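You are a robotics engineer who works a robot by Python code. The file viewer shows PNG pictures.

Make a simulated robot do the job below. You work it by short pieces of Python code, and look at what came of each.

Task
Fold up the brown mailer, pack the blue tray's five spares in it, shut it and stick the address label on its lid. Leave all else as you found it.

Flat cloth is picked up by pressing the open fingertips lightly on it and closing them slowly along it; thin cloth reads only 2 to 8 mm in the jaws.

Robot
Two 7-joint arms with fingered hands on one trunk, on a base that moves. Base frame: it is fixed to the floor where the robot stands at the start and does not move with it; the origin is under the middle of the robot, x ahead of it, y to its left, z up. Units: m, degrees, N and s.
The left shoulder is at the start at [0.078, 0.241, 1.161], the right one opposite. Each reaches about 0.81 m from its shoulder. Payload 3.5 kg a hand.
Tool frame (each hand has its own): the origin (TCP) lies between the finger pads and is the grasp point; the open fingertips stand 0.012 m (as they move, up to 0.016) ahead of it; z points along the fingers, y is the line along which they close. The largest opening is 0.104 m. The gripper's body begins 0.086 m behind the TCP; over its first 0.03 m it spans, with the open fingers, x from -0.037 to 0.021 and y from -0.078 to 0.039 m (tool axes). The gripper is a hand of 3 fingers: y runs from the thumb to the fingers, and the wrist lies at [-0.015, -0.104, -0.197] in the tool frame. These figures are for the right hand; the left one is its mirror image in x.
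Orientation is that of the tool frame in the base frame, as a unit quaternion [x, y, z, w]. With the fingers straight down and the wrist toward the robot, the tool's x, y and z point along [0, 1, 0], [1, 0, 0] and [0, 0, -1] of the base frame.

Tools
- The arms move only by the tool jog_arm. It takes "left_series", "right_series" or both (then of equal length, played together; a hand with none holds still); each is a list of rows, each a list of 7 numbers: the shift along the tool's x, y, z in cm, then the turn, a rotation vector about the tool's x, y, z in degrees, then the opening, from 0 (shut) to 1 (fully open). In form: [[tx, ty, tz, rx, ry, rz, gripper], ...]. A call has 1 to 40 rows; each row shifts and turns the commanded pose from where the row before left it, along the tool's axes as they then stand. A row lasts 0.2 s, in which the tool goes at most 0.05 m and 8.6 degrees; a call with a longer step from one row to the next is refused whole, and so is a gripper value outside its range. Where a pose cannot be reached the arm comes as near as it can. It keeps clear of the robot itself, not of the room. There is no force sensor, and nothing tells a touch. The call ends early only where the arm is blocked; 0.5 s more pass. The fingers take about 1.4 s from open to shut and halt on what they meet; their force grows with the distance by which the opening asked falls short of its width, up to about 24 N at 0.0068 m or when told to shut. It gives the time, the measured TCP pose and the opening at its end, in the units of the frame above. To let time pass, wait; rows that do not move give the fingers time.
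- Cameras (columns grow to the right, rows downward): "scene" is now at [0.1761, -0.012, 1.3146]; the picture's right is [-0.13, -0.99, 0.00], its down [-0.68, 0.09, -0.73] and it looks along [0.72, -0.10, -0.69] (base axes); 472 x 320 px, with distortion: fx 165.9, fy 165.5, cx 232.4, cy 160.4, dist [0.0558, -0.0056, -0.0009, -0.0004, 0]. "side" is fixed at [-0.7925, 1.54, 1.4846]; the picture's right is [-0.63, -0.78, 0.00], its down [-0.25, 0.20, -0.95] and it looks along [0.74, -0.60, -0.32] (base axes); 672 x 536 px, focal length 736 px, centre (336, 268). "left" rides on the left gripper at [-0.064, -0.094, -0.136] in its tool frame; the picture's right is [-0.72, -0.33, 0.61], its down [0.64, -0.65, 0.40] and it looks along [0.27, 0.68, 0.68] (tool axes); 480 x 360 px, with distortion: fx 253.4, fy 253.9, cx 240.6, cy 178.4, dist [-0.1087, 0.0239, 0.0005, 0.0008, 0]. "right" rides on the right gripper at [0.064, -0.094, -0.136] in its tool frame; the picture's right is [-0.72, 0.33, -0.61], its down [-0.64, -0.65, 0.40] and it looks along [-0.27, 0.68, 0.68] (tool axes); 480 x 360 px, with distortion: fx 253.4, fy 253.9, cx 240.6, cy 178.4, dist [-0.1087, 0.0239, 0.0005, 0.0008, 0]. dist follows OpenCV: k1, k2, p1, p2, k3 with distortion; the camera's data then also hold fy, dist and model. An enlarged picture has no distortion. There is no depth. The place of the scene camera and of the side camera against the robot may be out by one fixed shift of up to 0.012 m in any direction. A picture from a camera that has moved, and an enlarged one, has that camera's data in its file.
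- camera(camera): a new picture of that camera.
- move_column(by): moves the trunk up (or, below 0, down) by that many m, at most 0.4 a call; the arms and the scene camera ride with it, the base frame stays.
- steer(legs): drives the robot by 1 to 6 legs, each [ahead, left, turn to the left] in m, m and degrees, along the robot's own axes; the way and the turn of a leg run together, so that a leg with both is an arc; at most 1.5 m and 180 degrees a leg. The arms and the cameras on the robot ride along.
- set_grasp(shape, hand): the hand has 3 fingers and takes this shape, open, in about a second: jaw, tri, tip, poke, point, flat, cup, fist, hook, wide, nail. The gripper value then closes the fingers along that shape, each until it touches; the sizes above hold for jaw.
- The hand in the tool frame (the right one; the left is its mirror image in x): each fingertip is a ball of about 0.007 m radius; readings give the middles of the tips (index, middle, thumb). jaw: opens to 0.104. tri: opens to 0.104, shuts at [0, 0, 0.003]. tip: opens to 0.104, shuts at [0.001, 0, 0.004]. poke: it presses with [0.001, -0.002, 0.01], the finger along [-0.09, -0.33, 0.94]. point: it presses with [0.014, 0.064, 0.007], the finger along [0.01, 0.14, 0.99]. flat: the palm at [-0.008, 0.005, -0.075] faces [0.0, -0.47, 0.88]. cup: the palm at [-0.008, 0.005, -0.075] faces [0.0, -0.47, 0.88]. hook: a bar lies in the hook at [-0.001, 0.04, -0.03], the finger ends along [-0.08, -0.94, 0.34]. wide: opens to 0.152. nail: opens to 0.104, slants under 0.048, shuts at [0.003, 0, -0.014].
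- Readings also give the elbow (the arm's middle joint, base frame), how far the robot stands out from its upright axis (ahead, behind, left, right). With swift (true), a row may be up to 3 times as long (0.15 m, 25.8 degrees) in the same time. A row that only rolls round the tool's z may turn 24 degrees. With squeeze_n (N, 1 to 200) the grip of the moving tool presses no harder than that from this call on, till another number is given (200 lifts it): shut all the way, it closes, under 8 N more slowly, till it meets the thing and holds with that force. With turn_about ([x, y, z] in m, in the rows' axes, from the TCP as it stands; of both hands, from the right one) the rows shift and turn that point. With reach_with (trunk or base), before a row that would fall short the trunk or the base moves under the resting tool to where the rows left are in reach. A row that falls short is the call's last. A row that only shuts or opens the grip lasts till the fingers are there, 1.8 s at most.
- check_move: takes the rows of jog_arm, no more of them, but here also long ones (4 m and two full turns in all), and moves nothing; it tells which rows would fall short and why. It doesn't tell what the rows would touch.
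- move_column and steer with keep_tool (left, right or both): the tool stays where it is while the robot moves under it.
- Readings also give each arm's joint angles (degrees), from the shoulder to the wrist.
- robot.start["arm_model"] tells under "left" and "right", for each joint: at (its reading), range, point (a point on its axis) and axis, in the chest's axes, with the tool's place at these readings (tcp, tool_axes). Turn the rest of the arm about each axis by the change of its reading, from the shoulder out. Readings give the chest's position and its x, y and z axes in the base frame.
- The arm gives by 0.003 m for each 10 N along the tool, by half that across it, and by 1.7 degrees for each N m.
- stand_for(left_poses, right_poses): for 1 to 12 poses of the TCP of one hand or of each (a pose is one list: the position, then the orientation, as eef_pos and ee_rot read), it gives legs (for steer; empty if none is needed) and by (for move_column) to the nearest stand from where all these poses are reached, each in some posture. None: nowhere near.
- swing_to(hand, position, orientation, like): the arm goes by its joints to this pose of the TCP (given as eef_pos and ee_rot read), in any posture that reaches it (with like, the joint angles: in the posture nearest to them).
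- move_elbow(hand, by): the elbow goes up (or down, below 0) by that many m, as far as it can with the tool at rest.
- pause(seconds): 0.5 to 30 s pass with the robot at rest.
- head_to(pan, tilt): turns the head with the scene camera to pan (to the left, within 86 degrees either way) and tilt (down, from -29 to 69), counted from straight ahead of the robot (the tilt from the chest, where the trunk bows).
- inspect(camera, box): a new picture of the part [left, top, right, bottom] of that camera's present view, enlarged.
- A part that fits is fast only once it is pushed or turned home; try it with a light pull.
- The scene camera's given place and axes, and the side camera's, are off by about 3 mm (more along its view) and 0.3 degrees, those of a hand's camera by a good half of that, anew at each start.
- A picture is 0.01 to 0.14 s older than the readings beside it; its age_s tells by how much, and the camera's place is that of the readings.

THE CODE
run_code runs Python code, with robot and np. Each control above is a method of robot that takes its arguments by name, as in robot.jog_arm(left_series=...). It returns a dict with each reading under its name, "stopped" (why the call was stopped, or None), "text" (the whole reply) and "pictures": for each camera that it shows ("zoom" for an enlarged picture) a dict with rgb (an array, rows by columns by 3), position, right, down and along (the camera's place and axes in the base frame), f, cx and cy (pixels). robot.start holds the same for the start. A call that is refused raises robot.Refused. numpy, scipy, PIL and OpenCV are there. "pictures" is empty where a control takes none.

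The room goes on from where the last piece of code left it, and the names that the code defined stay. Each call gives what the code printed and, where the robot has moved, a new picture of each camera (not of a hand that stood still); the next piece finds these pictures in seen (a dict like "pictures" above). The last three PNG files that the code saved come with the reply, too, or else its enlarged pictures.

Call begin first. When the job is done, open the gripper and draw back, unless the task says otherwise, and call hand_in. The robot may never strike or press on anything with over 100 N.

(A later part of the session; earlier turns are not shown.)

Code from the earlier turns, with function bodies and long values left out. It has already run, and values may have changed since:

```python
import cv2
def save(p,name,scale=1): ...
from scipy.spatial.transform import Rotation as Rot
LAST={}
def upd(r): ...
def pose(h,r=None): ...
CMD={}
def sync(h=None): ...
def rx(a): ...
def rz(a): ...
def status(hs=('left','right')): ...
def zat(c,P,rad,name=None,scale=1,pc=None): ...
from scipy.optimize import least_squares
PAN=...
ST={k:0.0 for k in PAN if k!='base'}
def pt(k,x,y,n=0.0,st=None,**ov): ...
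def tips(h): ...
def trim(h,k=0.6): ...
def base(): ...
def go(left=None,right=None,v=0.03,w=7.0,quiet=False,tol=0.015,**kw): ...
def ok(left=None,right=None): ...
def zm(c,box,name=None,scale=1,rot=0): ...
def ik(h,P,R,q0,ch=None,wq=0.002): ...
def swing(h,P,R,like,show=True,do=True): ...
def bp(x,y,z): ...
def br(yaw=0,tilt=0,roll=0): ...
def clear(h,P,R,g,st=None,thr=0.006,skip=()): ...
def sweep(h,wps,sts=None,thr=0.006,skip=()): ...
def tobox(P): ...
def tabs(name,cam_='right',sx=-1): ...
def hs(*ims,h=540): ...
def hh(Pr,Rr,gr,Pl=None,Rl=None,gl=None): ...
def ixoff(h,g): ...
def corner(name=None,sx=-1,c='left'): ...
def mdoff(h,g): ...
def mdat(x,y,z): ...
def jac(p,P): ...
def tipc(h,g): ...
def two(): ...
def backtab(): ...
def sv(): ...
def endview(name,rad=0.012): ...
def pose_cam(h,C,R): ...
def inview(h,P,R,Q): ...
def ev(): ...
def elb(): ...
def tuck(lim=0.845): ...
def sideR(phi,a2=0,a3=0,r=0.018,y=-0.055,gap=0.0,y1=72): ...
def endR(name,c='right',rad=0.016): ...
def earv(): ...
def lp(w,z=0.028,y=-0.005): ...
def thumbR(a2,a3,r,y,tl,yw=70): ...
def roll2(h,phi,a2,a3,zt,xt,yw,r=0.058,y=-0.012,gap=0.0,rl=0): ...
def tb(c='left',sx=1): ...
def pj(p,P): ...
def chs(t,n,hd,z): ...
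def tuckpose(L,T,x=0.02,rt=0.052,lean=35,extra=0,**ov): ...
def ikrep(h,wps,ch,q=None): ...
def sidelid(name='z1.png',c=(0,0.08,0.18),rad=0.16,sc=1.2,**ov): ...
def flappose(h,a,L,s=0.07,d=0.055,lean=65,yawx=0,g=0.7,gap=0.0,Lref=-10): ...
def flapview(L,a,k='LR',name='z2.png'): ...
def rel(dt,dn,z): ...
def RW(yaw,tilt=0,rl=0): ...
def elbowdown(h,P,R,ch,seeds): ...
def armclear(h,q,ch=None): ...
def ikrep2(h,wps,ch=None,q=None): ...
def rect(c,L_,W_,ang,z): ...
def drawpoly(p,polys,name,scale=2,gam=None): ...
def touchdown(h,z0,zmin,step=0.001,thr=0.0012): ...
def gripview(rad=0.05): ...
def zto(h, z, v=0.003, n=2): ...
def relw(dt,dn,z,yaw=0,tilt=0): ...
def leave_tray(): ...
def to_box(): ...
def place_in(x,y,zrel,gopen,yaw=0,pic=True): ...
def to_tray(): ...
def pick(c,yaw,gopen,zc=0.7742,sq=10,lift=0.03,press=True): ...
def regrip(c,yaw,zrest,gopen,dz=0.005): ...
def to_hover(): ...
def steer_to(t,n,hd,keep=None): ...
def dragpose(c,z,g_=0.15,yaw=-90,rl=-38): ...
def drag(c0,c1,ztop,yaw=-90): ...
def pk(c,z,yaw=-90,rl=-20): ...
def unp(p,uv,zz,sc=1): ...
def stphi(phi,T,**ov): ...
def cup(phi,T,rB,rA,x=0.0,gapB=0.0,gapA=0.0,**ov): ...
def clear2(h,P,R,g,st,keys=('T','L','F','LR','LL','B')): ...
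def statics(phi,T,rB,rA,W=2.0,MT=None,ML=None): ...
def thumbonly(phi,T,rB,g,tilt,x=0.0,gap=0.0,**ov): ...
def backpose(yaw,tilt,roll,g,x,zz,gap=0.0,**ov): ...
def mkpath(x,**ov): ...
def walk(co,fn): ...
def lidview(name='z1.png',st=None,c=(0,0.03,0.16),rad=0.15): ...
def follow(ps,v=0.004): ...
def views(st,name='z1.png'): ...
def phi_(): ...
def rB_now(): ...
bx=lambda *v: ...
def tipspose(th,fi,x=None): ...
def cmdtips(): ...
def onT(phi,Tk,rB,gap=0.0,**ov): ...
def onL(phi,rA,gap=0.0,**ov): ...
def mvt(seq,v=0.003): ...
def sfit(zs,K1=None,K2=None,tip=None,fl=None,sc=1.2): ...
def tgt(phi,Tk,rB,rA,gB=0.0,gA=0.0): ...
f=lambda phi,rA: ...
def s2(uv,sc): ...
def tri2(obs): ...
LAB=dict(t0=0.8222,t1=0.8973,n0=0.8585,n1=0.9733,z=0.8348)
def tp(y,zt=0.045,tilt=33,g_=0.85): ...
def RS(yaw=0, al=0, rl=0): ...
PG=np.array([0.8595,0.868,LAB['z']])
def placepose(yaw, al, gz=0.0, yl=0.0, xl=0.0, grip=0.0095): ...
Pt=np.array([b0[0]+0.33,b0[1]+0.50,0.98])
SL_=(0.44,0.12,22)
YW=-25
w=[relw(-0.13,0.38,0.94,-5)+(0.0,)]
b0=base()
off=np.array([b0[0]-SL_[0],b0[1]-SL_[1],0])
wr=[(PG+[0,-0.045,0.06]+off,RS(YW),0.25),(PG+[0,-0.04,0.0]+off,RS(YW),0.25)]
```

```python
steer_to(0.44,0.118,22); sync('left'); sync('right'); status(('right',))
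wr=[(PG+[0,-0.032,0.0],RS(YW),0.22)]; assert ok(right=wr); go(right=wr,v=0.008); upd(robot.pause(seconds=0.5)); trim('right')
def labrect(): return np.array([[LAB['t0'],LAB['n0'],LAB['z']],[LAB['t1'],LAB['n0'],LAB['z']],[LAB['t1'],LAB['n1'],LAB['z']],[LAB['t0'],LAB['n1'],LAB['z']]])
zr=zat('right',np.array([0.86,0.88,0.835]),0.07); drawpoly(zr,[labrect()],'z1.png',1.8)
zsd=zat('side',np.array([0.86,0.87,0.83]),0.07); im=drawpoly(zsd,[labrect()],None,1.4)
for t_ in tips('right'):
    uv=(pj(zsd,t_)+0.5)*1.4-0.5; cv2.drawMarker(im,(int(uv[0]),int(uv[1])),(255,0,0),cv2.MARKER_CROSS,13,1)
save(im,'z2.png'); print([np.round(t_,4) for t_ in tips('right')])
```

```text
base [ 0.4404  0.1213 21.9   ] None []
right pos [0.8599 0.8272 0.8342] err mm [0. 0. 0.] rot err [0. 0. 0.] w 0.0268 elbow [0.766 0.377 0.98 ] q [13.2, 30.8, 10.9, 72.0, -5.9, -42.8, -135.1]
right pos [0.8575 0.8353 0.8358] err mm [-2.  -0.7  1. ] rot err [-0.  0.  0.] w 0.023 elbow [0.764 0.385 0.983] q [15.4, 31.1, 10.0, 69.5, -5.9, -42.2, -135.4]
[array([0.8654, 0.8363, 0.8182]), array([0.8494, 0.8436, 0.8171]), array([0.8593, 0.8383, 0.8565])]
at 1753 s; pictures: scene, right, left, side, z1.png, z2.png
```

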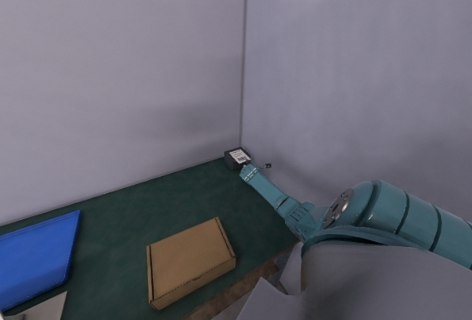

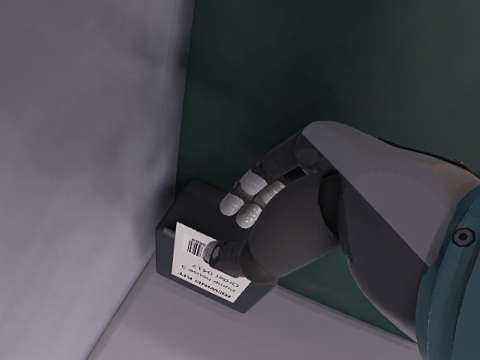

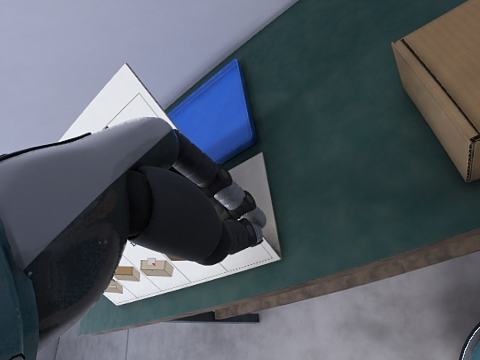

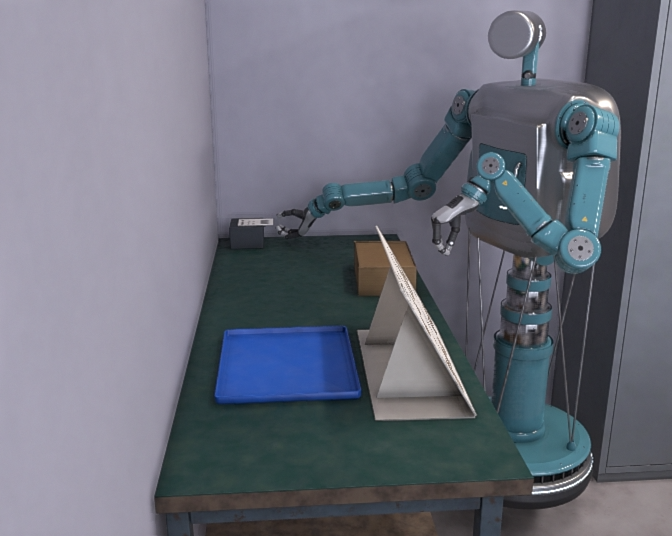

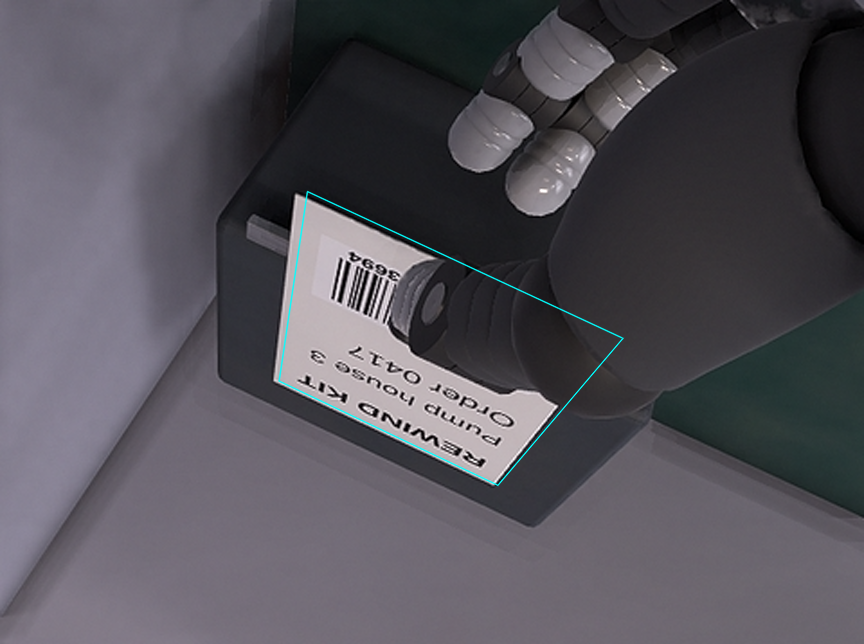

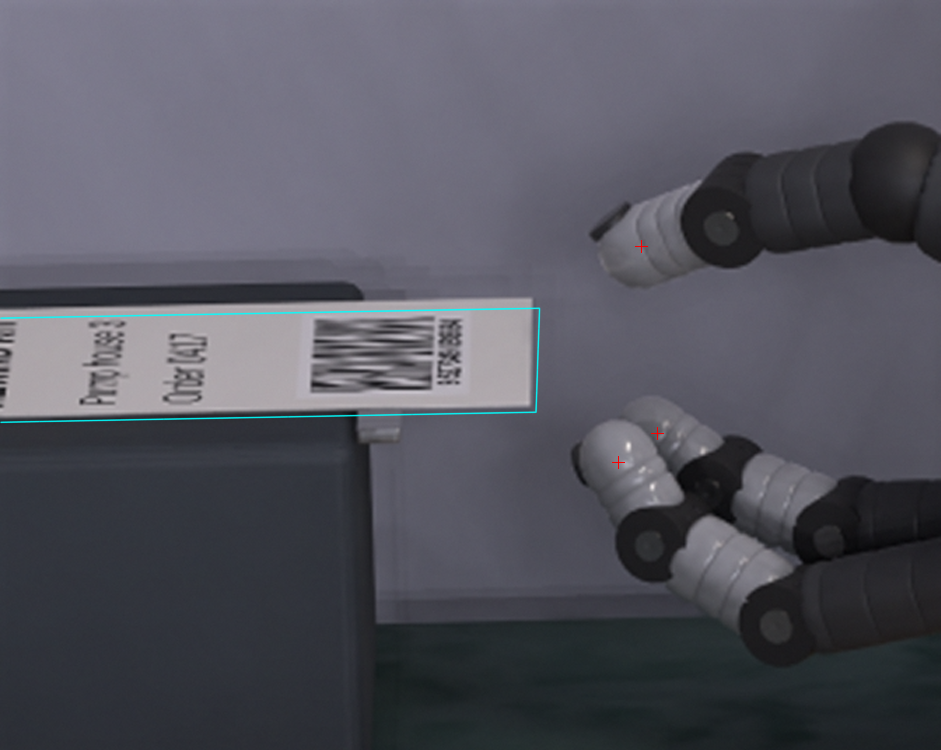

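```python
YW=-17; LAB.update(n0=0.859,n1=0.974,z=0.8353,t0=0.8235,t1=0.8985)
PG=np.array([0.861,0.8655,0.8350])
wr=[(PG+[0,-0.028,0.0],RS(YW),0.2),(PG+[0,-0.010,0.0],RS(YW),0.17)]
ikrep('right',wr,None); sweep('right',wr,thr=0.06); assert ok(right=wr+[(PG,RS(YW),0.17)])
go(right=wr,v=0.004,w=2.5); upd(robot.pause(seconds=0.5)); trim('right')
go(right=[(PG,RS(YW),0.17)],v=0.002); upd(robot.pause(seconds=0.5))
def labview(c=(0.86,0.87,0.83),rad=0.07):
    zr=zat('right',pose('right')[0]+pose('right')[1]@np.array([0,0,0.03]),0.07); save(zr['rgb'],'z1.png',1.8)
    zsd=zat('side',np.array(c),rad); save(zsd['rgb'],'z2.png',1.4); print([np.round(t_,4) for t_ in tips('right')],LAST['right_width']); return zr,zsd
zr,zsd=labview()
```

```text
[  12   37    7   70    6  -36 -142] 0.0006 elb [0.794 0.379 0.995] wr [0.789 0.653 0.939]
   [  17   37    5   64    7  -34 -143] 0.0002 elb [0.786 0.398 1.001] wr [0.789 0.671 0.939]
sweep right {'table': (21.9, 'md2', 0), 'wall': (32.4, 'cam', 2)}
right pos [0.8614 0.8555 0.8351] err mm [ 0.4 -0.   0.1] rot err [ 0.2 -0.1  0.4] w 0.0192 elbow [0.785 0.397 1.004] q [16.5, 37.3, 4.5, 63.7, 7.0, -33.6, -143.2]
right pos [0.8611 0.8654 0.8335] err mm [ 0.1 -0.1 -1.5] rot err [ 0.1 -0.1  0.2] w 0.0193 elbow [0.78  0.411 1.008] q [19.6, 37.4, 3.0, 59.8, 7.4, -32.4, -144.1]
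[array([0.8681, 0.8665, 0.818 ]), array([0.8516, 0.8725, 0.8177]), array([0.8622, 0.8682, 0.8513])] 0.0193
at 1758 s; pictures: scene, right, side, z1.png, z2.png
```

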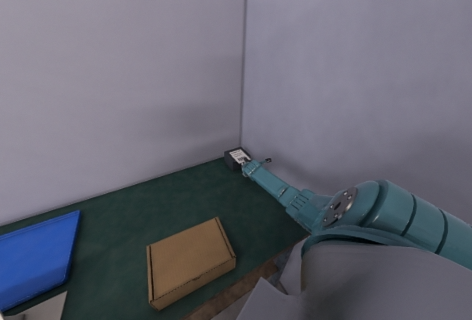

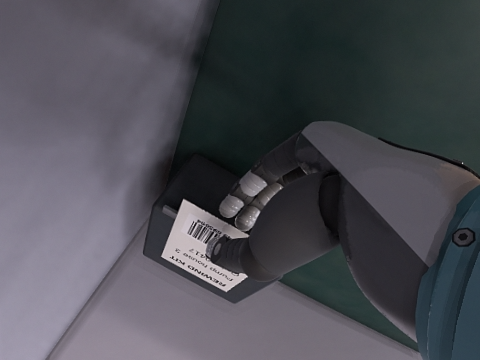

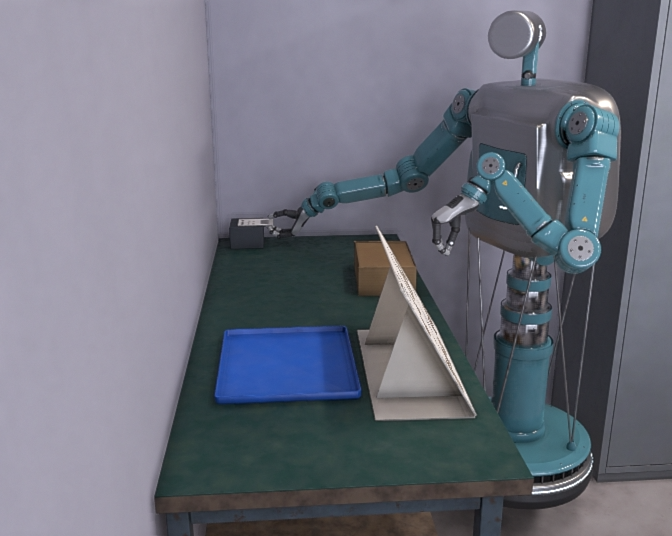

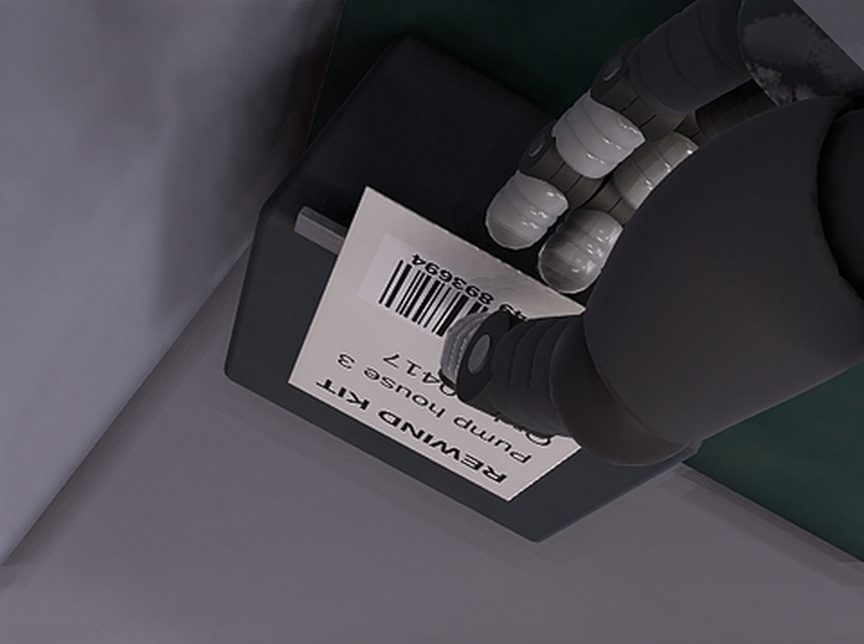

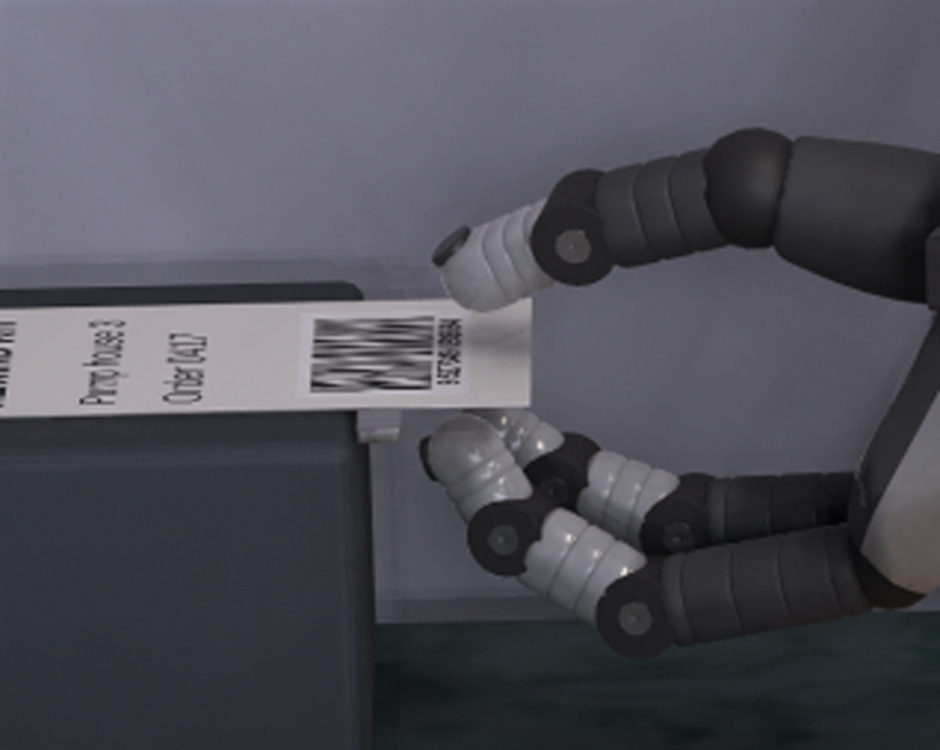

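```python
P,R=CMD['right']
go(right=[(P+[0,0.0015,0.0008],R,0.17)],v=0.001,quiet=True)
P,R=CMD['right']
wr=[(P+[0,0,1e-5*i],R,g_) for i,g_ in enumerate((0.12,0.08,0.04))]
for w_ in wr: go(right=[w_],quiet=True,squeeze_n=12)
go(right=[(P,R,0.0)],quiet=True); upd(robot.pause(seconds=1.0)); status(('right',))
zr,zsd=labview()
```

```text
right pos [0.8599 0.8658 0.8354] err mm [-1.1 -1.2 -0.4] rot err [ 0.1 -0.1  0.3] w 0.0 elbow [0.782 0.409 1.008] q [19.9, 37.4, 2.9, 59.7, 7.4, -32.5, -144.2]
[array([0.8668, 0.8686, 0.8314]), array([0.8508, 0.873 , 0.8302]), array([0.8606, 0.8692, 0.8412])] 0.0
at 1764 s; pictures: scene, right, side, z1.png, z2.png
```

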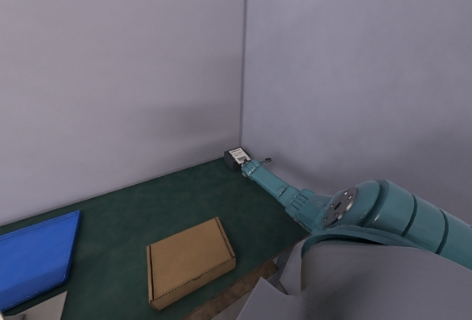

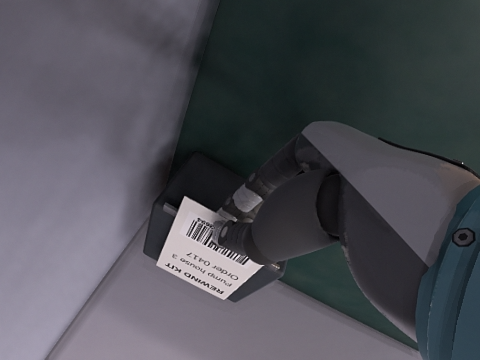

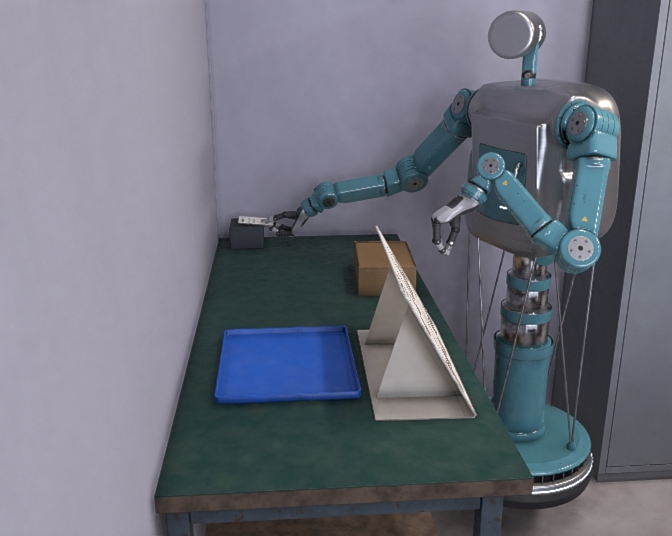

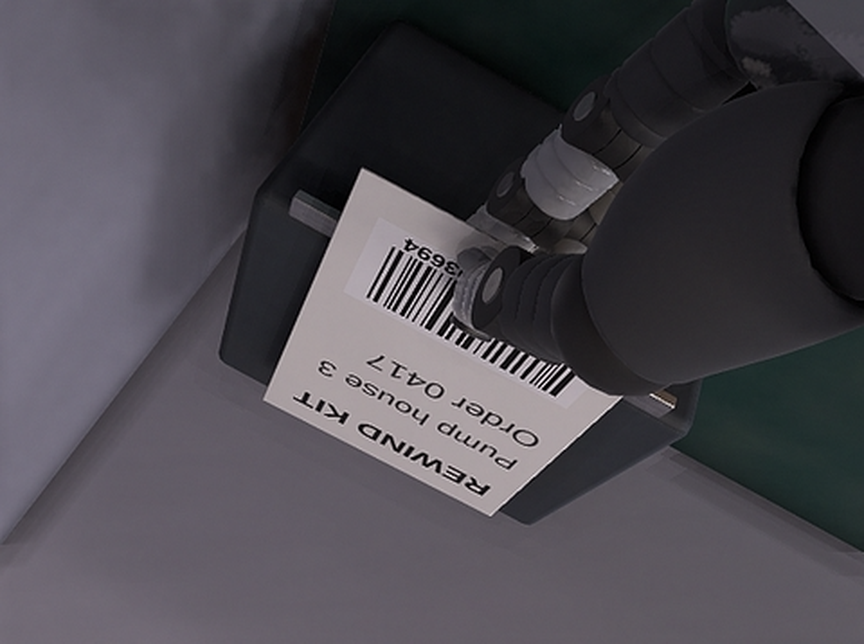

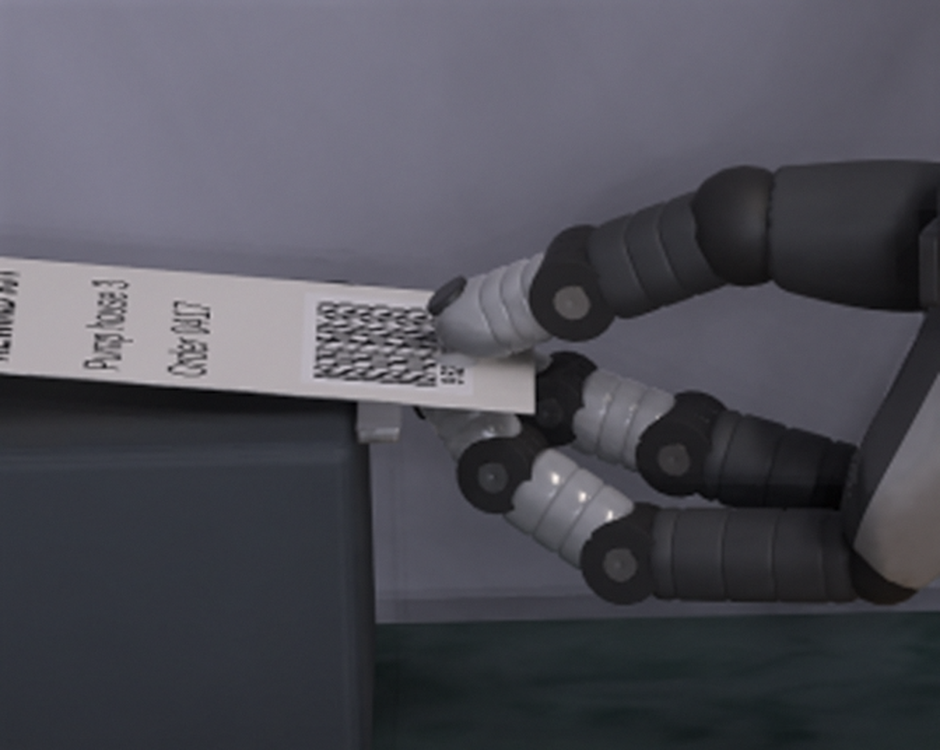

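```python
P,R=CMD['right']
wr=[(P+[0,-0.004,0.006],R,0.0),(P+[-0.005,-0.02,0.02],R,0.0)]
assert ok(right=wr); go(right=wr,v=0.003); upd(robot.pause(seconds=0.5))
zr,zsd=labview(c=(0.86,0.90,0.84),rad=0.10)
```

```text
right pos [0.8556 0.8461 0.856 ] err mm [-0.4 -0.9  0.2] rot err [ 0.1 -0.1  0.2] w 0.0 elbow [0.796 0.385 1.   ] q [13.0, 37.8, 7.2, 71.7, 7.5, -39.1, -143.4]
[array([0.8624, 0.8489, 0.8519]), array([0.8464, 0.8534, 0.8507]), array([0.8562, 0.8495, 0.8617])] 0.0
at 1767 s; pictures: scene, right, side, z1.png, z2.png
```

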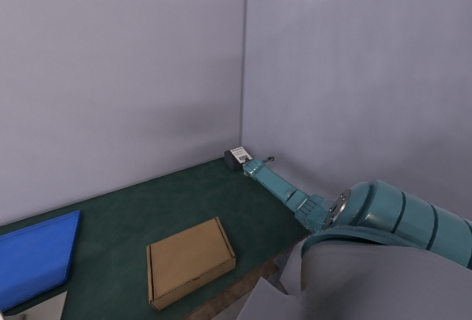

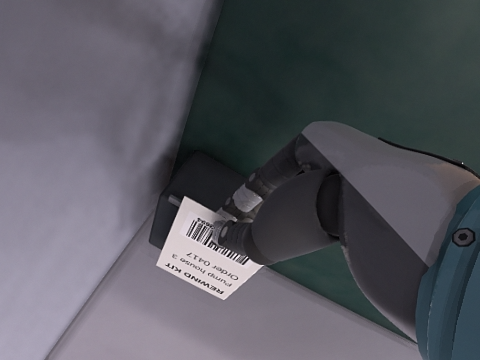

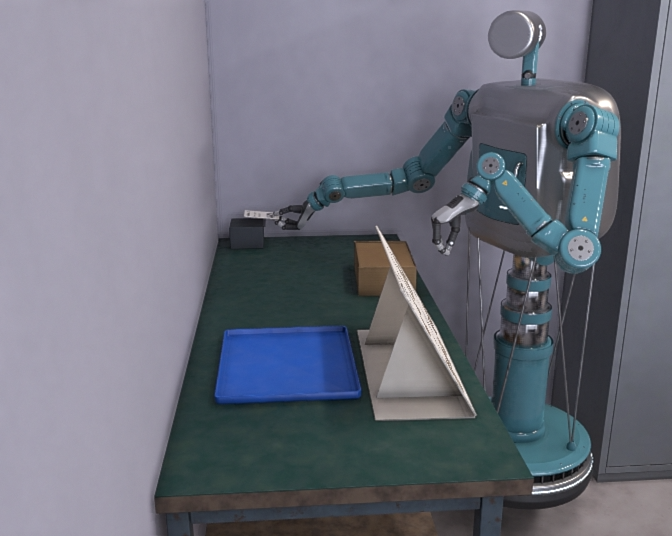

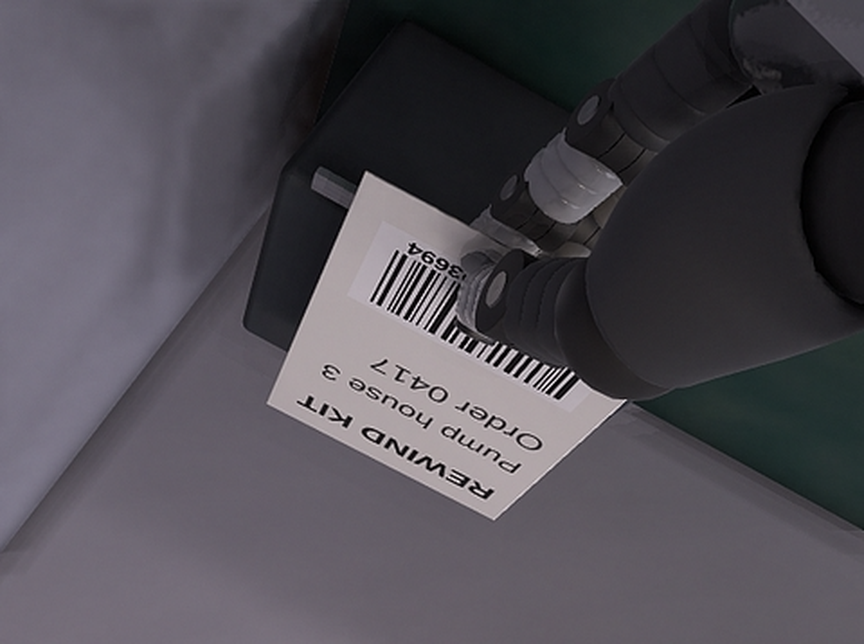

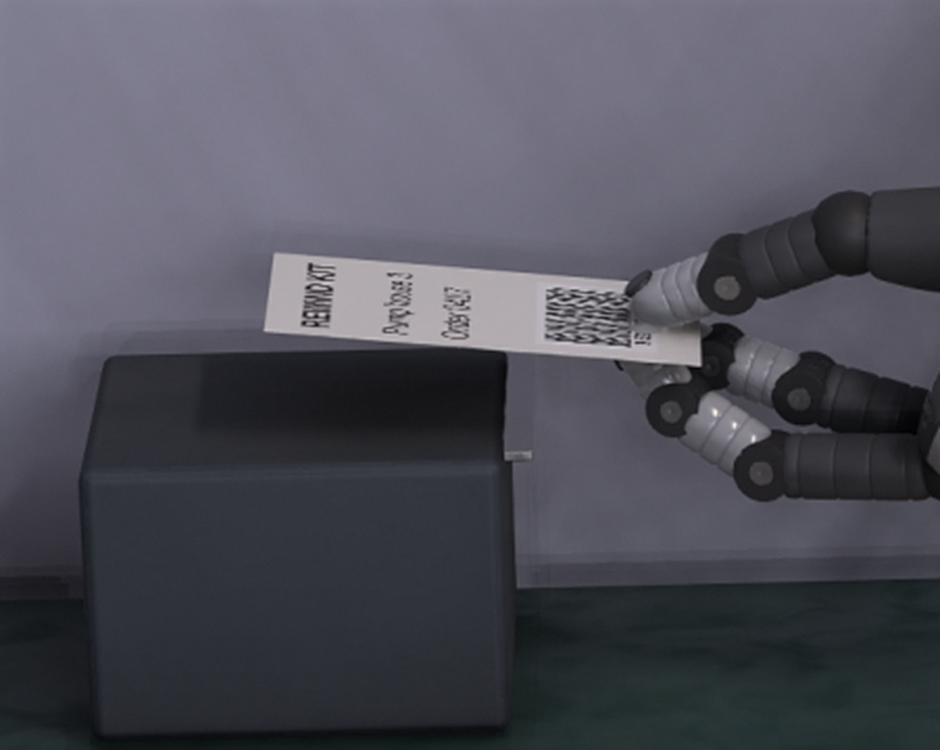

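```python
LC={'FL':(-0.0375,-0.0575),'FR':(0.0375,-0.0575),'BR':(0.0375,0.0575),'BL':(-0.0375,0.0575)}
def labfit(obs,P0,R0):
    def res_(v):
        Rl_=Rot.from_rotvec(v[3:]).as_matrix()@R0; out=[]
        for p,sc,uv,k in obs:
            X=P0+v[:3]+Rl_@np.array([*LC[k],0]); d=np.dot(X-p['position'],p['along'])
            out+=list((pj(p,X)-np.array(s2(uv,sc)))*d/p['f']*1000)
        return out
    s=least_squares(res_,np.zeros(6),x_scale=[1e-3]*3+[0.01]*3); print('res',np.round(s.fun,1))
    return P0+s.x[:3],Rot.from_rotvec(s.x[3:]).as_matrix()@R0
Pl_,Rl_=labfit([(zr,1.8,(365,172),'FR'),(zr,1.8,(268,404),'BR'),(zr,1.8,(494,520),'BL'),(zsd,1.4,(264,331),'BL'),(zsd,1.4,(273,253),'BR'),(zsd,1.4,(700,366),'FL')],np.array([0.856,0.897,0.86]),np.eye(3))
Pt,Rt=pose('right'); LINH=(Rt.T@(Pl_-Pt),Rt.T@Rl_)
print(np.round(Pl_,4),np.round(Rot.from_matrix(Rl_).as_rotvec(degrees=True),1),'TCP in label',np.round(Rl_.T@(Pt-Pl_),4))
def labnow():
    Pt,Rt=pose('right'); return Pt+Rt@LINH[0],Rt@LINH[1]
def labpoly(Pl_,Rl_): return np.array([Pl_+Rl_@np.array([*LC[k],0]) for k in ('FL','FR','BR','BL')])
steer_to(0.37,0.10,22); sync('left'); sync('right')
P,R=CMD['right']
wr=[(P+[-0.01,-0.03,0.10],R,0.0)]; ikrep('right',wr,None); assert ok(right=wr); go(right=wr,v=0.012)
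```

```text
res [ 0.3 -0.2 -0.7  0.6 -0.1  0.1 -0.3  0.4 -0.   0.7  0.6 -0.2]
[0.8557 0.8963 0.8618] [ 5.7 -1.3  0.6] TCP in label [-0.0008 -0.0505 -0.0009]
base [ 0.373   0.0934 22.    ] None []
   [   4   43   15   96   14  -59 -143] 0.0006 elb [0.756 0.34  1.016] wr [0.701 0.611 1.06 ]
right pos [0.7714 0.7943 0.9556] err mm [-1.2 -1.5 -0.6] rot err [-0.1  0.1  0.1] w 0.0 elbow [0.764 0.339 1.018] q [3.4, 44.4, 14.4, 97.2, 13.7, -58.7, -140.8]
at 1770 s; pictures: scene, right, left, side
```

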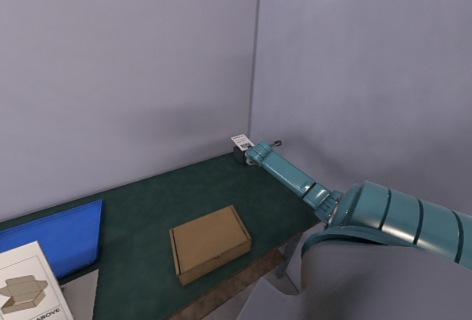

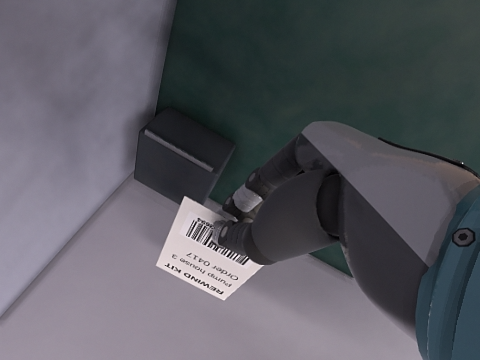

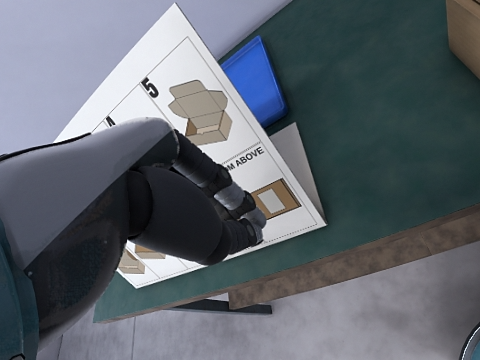

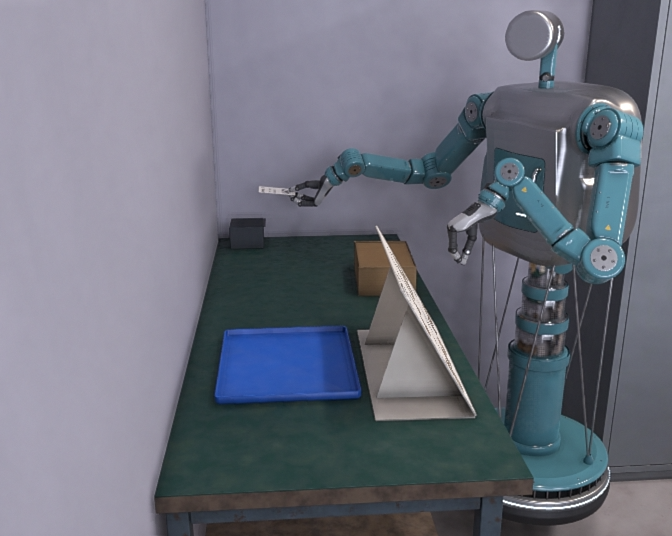

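```python
def lidz(y): return tobox(pt('L',0,0.157+(0.0767-y),-0.0012))[2]
print('lid top z',lidz(0.06),lidz(-0.06))
def lay(al,gz=0.0,xl=0.02,yl=0.0):
    Rl_=rz(ST['yaw'])@rx(-al); far=bp(xl,yl+0.0575,lidz(yl+0.0575)+0.0005+gz); Pl_=far-Rl_@np.array([0,0.0575,0])
    Rt=Rl_@LINH[1].T; return Pl_-Rt@LINH[0],Rt,0.0
for al in (16,19,22,25):
    P,R,_=lay(al); print(al,np.round(tobox(P),4),[{k:(float(v[0]),v[1]) for k,v in clear('right',P+bx(0,dy,0),R,g_,thr=0.012).items()} for g_,dy in ((0,0),(0.06,0),(0.06,-0.012))])
Ppin=(bp(0.02,0.045,0.11),br(-60,15,0),0.0)
print('hh',hh(*lay(22),*Ppin))
for (t,n,hd,zc) in [(0.30,0.02,-8,1.233),(0.30,0.06,-12,1.233),(0.27,0.05,-12,1.233),(0.30,0.08,-18,1.233)]:
    ch=chs(t,n,hd,zc); print('==',t,n,hd)
    ikrep('right',[lay(5,0.07),lay(22)],ch,np.array([10,10,-20,110,-20,-90,-130.]))
    q,e=ik('left',Ppin[0],Ppin[1],np.array([55,20,-60,70,70,-50,-20.]),ch); print('   left',np.round(q),round(e,3),armclear('left',q,ch))
```

```text
lid top z 0.08390527781488288 0.08181098904240891
16 [ 0.0192 -0.0465  0.1133] [{'F': (-4.0, 'md1'), 'L': (-1.2, 'md1'), 'T': (-1.2, 'md1')}, {'F': (-5.7, 'md1'), 'L': (-2.6, 'md1'), 'T': (-2.6, 'md1')}, {'F': (-2.8, 'md1'), 'L': (0.6, 'md1'), 'T': (0.6, 'md1')}]
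19 [ 0.0192 -0.0449  0.1187] [{'F': (2.9, 'md1'), 'L': (5.5, 'md1'), 'T': (5.5, 'md1')}, {'F': (1.2, 'md1'), 'L': (4.0, 'md1'), 'T': (4.0, 'md1')}, {'F': (3.0, 'md1'), 'L': (6.2, 'md1'), 'T': (6.2, 'md1')}]
22 [ 0.0192 -0.043   0.124 ] [{'F': (9.7, 'md2')}, {'F': (8.1, 'md1'), 'L': (10.8, 'md1'), 'T': (10.8, 'md1')}, {'F': (9.2, 'md1')}]
25 [ 0.0192 -0.0407  0.1292] [{}, {}, {}]
hh (5.8, 'cuff', 'cam')
== 0.3 0.02 -8
   [  16    0  -39  115  -27  -94 -138] 0.0003 elb [0.541 0.12  0.937] wr [0.402 0.329 1.061]
   [  22   -5  -33  104  -18 -104 -144] 0.0004 elb [0.522 0.156 0.95 ] wr [0.405 0.384 1.063]
   left [ 58.   1. -62.  59.  52. -38. -10.] 0.001 (np.float64(0.145), np.float64(0.45))
== 0.3 0.06 -12
   [  12    0  -44  119  -29  -95 -138] 0.0004 elb [0.542 0.123 0.933] wr [0.402 0.329 1.061]
   [  18   -5  -38  109  -20 -106 -145] 0.0004 elb [0.521 0.159 0.943] wr [0.405 0.384 1.063]
   left [ 49.   9. -57.  78.  38. -45.   2.] 0.002 (np.float64(0.116), np.float64(0.45))
== 0.27 0.05 -12
   [  13    4  -40  120  -25  -94 -140] 0.0003 elb [0.53  0.115 0.933] wr [0.402 0.329 1.061]
   [  20   -2  -35  109  -16 -105 -146] 0.0004 elb [0.512 0.155 0.943] wr [0.404 0.384 1.063]
   left [ 53.   3. -58.  69.  39. -42.   1.] 0.002 (np.float64(0.122), np.float64(0.45))
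== 0.3 0.08 -18
   [  12   -1  -48  118  -29  -94 -140] 0.0004 elb [0.535 0.118 0.933] wr [0.402 0.329 1.061]
   [  18   -8  -42  108  -21 -105 -146] 0.0004 elb [0.515 0.156 0.944] wr [0.404 0.384 1.063]
   left [ 42.  15. -51.  91.  31. -50.   8.] 0.002 (np.float64(0.096), np.float64(0.45))
at 1770 s; pictures: none, as the robot has not moved
```

```python
wr=[(np.array([0.62,0.64,0.96]),RS(-17),0.0)]; ikrep('right',wr,None); assert ok(right=wr); go(right=wr,v=0.02)
steer_to(0.30,0.05,-10,keep='right'); sync('left'); sync('right'); status()
upd(robot.head_to(pan=-8,tilt=50))
w=[(np.array([0.26,0.56,0.96]),RW(-45,0,-5),0.0),(np.array([0.29,0.60,0.95]),RW(-62,5,-8),0.0)]
ikrep2('left',w); print(ok(left=w)); sweep('left',w,thr=0.08); print(hh(*lay(20.5),*w[-1]))
```

```text
[  -9   26    2  136  -14  -84 -130] 0.001 elb [0.709 0.251 0.963] wr [0.548 0.456 1.064]
right pos [0.6192 0.6384 0.9592] err mm [-0.8 -1.6 -0.8] rot err [ 0.1  0.  -0.1] w 0.0 elbow [0.709 0.251 0.964] q [-9.0, 26.5, 1.2, 135.4, -14.6, -84.0, -129.1]
base [  0.2926   0.0515 -10.2   ] None []
left pos [0.2321 0.4528 0.9399] err mm [0. 0. 0.] rot err [0. 0. 0.] w 0.0 elbow [-0.013  0.27   0.964] q [23.3, 22.8, -37.4, 139.1, 7.5, -107.5, 40.9]
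right pos [0.6153 0.642  0.9587] err mm [0. 0. 0.] rot err [0. 0. 0.] w 0.0 elbow [0.628 0.208 0.974] q [31.2, 14.4, -26.8, 98.3, -6.3, -70.4, -143.2]
   [ 38  21 -25 110  41 -90   5] 0.0014 elb [0.001 0.338 1.005] wr [0.163 0.509 1.155] sign,wall (np.float64(0.114), np.float64(0.466))
   [ 45  16 -23  89  55 -83 -20] 0.0009 elb [0.028 0.363 1.021] wr [0.163 0.581 1.133] sign,wall (np.float64(0.061), np.float64(0.394))
True
sweep left {'sign': (60.0, 'wrist', 17)}
(164.0, 'wrist', 'cam')
at 1781 s; pictures: scene, right, left, side
```

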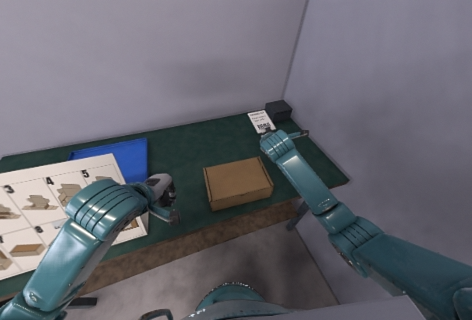

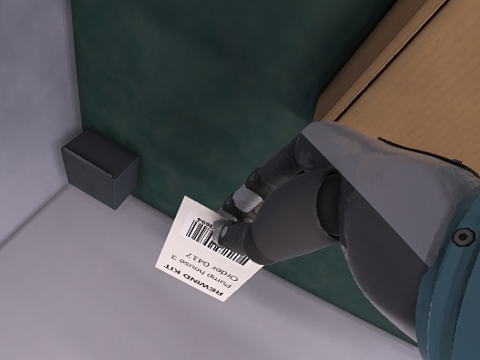

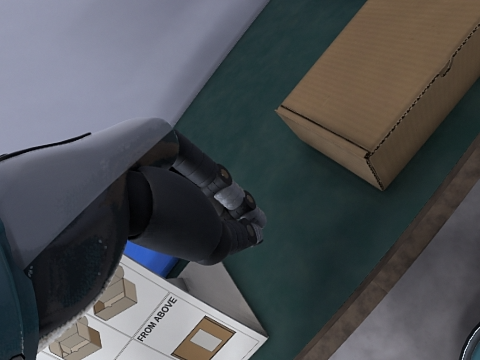

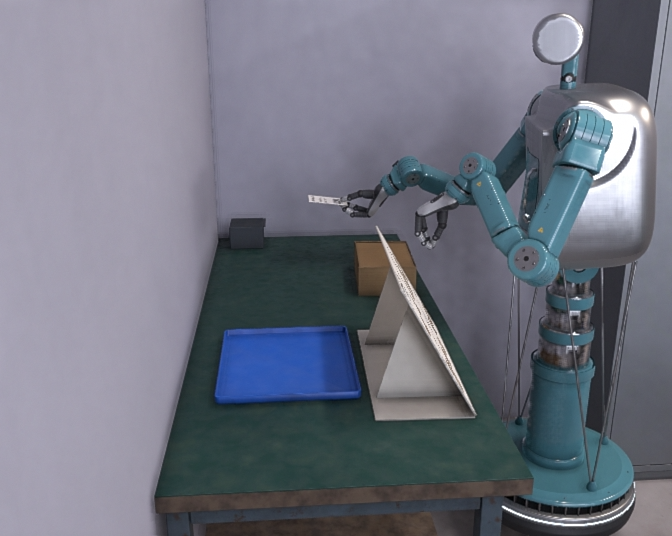

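```python
upd(robot.move_elbow(hand='left',by=0.16)); sync('left')
w=[(np.array([0.26,0.56,0.96]),RW(-40,0,-5),0.0),(np.array([0.31,0.615,0.96]),RW(-65,5,-8),0.0)]
ikrep2('left',w); assert ok(left=w); go(left=w,v=0.02,w=5)
print(armclear('left',np.array(LAST['left_joint angles'])))
wr=[lay(8,0.07),lay(20.5,0.02)]; ikrep('right',wr,None); sweep('right',wr,thr=0.04); print([hh(*w_) for w_ in wr]); assert ok(right=wr+[lay(20.5)])
go(right=wr,v=0.012,w=3); upd(robot.pause(seconds=0.5)); trim('right')
def lv():
    Pl_,Rl_=labnow(); Q=labpoly(Pl_,Rl_); print('label corners',np.round([tobox(q_) for q_ in Q],4).tolist())
    lid=np.array([pt('L',x,y,-0.0012) for x,y in PAN['L'][3]])
    zs=zat('side',bp(0.02,0,0.10),0.085); drawpoly(zs,[Q,lid],'z1.png',1.4)
    zl=zat('left',bp(0.02,0,0.10),0.12); drawpoly(zl,[Q,lid],'z2.png',1.8)
    zr=zat('right',bp(0.02,0.01,0.10),0.09); drawpoly(zr,[Q,lid],'z3.png',1.8)
    return zs,zl,zr
zs,zl,zr=lv()
```

```text
[ 74  46 -77 112  56 -60  40] 0.0022 elb [-0.091  0.395  1.15 ] wr [0.168 0.501 1.155] sign,wall (np.float64(0.125), np.float64(0.474))
   [ 71  32 -67  82  84 -56 -13] 0.0026 elb [-0.027  0.418  1.127] wr [0.182 0.602 1.143] sign,wall (np.float64(0.074), np.float64(0.373))
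left pos [0.3111 0.6125 0.9612] err mm [ 1.1 -2.5  1.2] rot err [-0.1 -0.1 -0.3] w 0.0 elbow [-0.033  0.424  1.152] q [77.0, 33.9, -76.6, 82.3, 90.3, -50.2, -12.5]
(np.float64(0.08), np.float64(0.374))
   [  17    3  -43  120  -23 -101 -137] 0.0007 elb [0.552 0.143 0.939] wr [0.403 0.337 1.074]
   [  21   -1  -38  112  -17 -108 -142] 0.0003 elb [0.536 0.169 0.946] wr [0.404 0.378 1.077]
sweep right {'F': (25.5, 'md2', 24), 'L': (28.6, 'md2', 24), 'T': (28.6, 'md2', 24)}
[(179.3, 'md0', 'ix0'), (160.7, 'wrist', 'cam')]
right pos [0.4816 0.492  0.9024] err mm [ 1.4 -1.3  1.6] rot err [-0.2  0.1  0.2] w 0.0 elbow [0.565 0.184 0.952] q [25.2, 4.5, -43.3, 112.6, -9.3, -110.6, -134.3]
label corners [[-0.0157, -0.0517, 0.146], [0.0593, -0.0515, 0.1459], [0.0589, 0.0561, 0.1052], [-0.0161, 0.0558, 0.1053]]
at 1791 s; pictures: scene, right, left, side, z1.png, z2.png, z3.png
```

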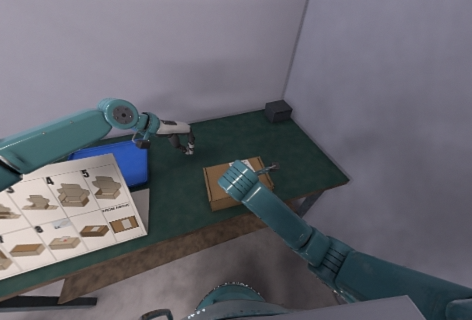

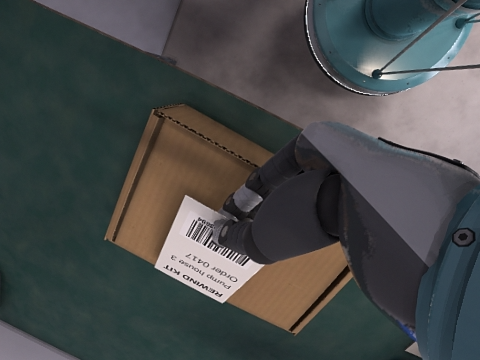

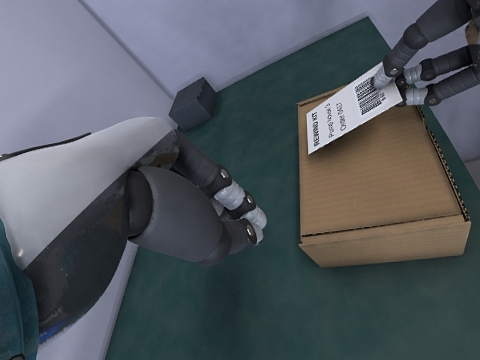

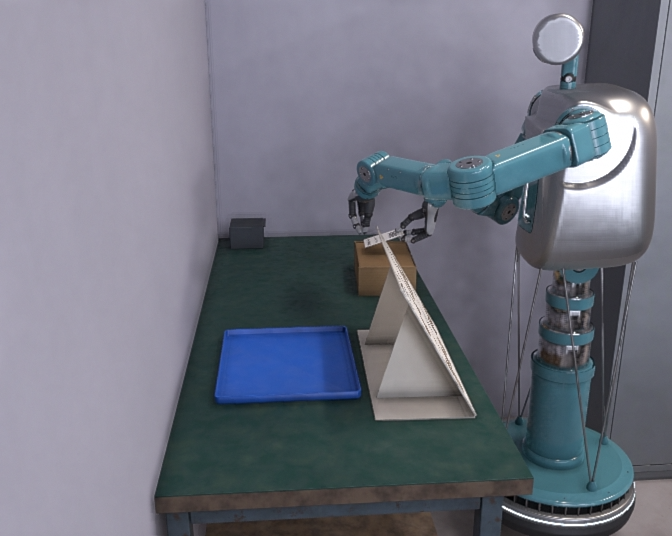

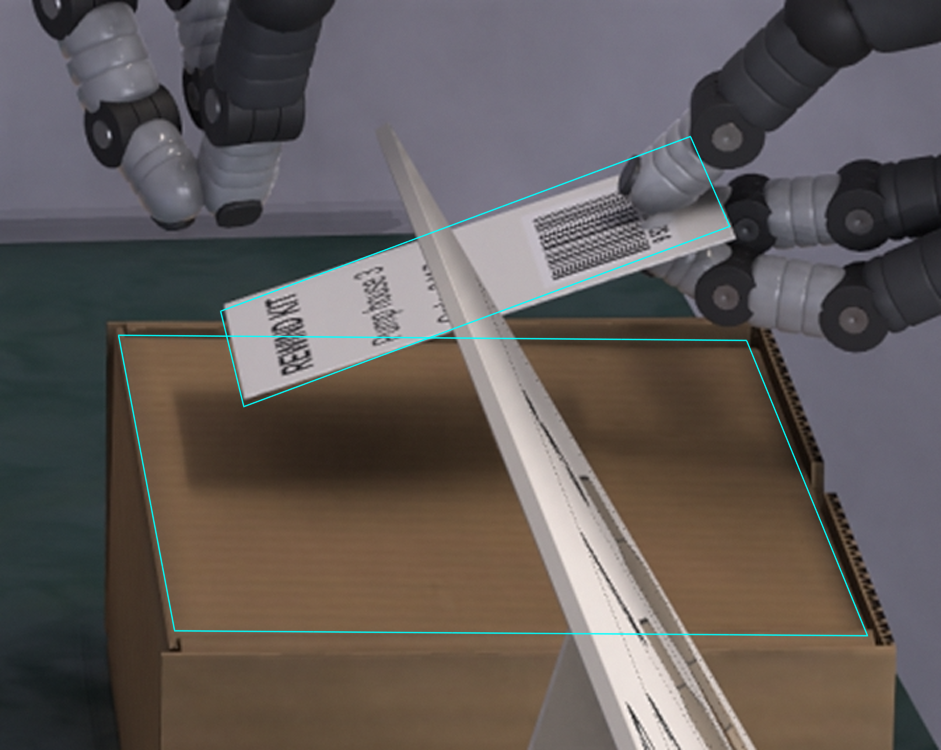

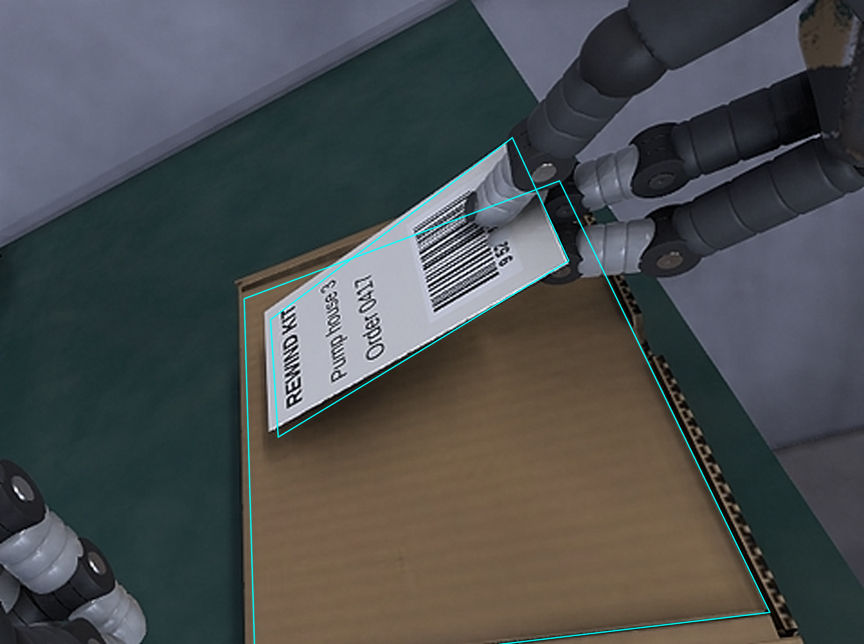

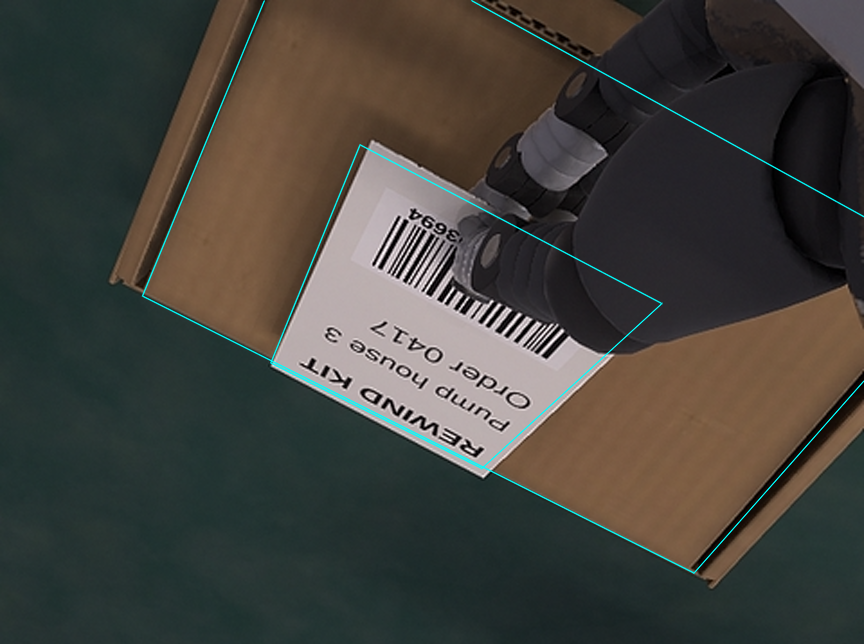

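```python
P0,R0=labnow()
Pl_,Rl_=labfit([(zs,1.4,(245,399),'BL'),(zs,1.4,(224,303),'BR'),(zs,1.4,(734,239),'FL'),(zl,1.8,(270,431),'BL'),(zl,1.8,(265,312),'BR'),(zl,1.8,(568,262),'FL'),(zr,1.8,(373,141),'FR'),(zr,1.8,(271,365),'BR'),(zr,1.8,(486,477),'BL')],P0,R0)
print(np.round((Pl_-P0)*1000,1),np.round(Rot.from_matrix(Rl_@R0.T).as_rotvec(degrees=True),1))
Pt,Rt=pose('right'); LINH=(Rt.T@(Pl_-Pt),Rt.T@Rl_); print('TCP in label',np.round(Rl_.T@(Pt-Pl_),4))
for al in (18,19,20):
    P,R,_=lay(al,yl=0.002); print(al,np.round(tobox(P),4),[{k:(float(v[0]),v[1]) for k,v in clear('right',P+bx(0,dy,0),R,g_,thr=0.012).items()} for g_,dy in ((0,0),(0.06,0),(0.06,-0.012))])
wr=[lay(19.5,0.008,yl=0.002)]; assert ok(right=wr+[lay(19.5,0,yl=0.002)])
go(right=wr,v=0.004,w=1,quiet=True); upd(robot.pause(seconds=0.5)); trim('right')
go(right=[lay(19.5,0.002,yl=0.002)],v=0.002,w=1); upd(robot.pause(seconds=0.5))
zs,zl,zr=lv()
```

```text
res [-1.  -0.9 -0.6 -0.6 -0.2 -1.4  1.6  1.2  1.7  1.7  1.5  1.1 -0.3 -0.2 -0.9  1.  -1.9 -0. ]
[-1.2 -0.4  0.8] [ 2.  -0.  -0.7]
TCP in label [ 0.0009 -0.0498  0.0003]
18 [ 0.0209 -0.0424  0.1178] [{'F': (2.4, 'md2'), 'L': (5.0, 'md1'), 'T': (5.1, 'md1')}, {'F': (0.9, 'md1'), 'L': (3.4, 'md1'), 'T': (3.4, 'md1')}, {'F': (2.2, 'md1'), 'L': (5.2, 'md1'), 'T': (5.2, 'md1')}]
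19 [ 0.0209 -0.0419  0.1196] [{'F': (4.5, 'md2'), 'L': (7.3, 'md1'), 'T': (7.4, 'md1')}, {'F': (3.2, 'md1'), 'L': (5.7, 'md1'), 'T': (5.7, 'md1')}, {'F': (4.3, 'md1'), 'L': (7.2, 'md1'), 'T': (7.2, 'md1')}]
20 [ 0.0209 -0.0412  0.1213] [{'F': (6.7, 'md2'), 'L': (9.6, 'md1'), 'T': (9.7, 'md1')}, {'F': (5.5, 'md1'), 'L': (8.0, 'md1'), 'T': (8.0, 'md1')}, {'F': (6.5, 'md1'), 'L': (9.3, 'md1'), 'T': (9.3, 'md1')}]
right pos [0.4819 0.4961 0.8819] err mm [-0.2  0.5 -0. ] rot err [ 0.1 -0.1 -0.1] w 0.0 elbow [0.563 0.178 0.947] q [24.0, 4.6, -42.9, 109.5, -9.6, -107.0, -134.8]
label corners [[-0.0176, -0.0484, 0.1246], [0.0574, -0.0484, 0.125], [0.0577, 0.0601, 0.0869], [-0.0173, 0.0601, 0.0866]]
at 1795 s; pictures: scene, right, side, z1.png, z2.png, z3.png
```

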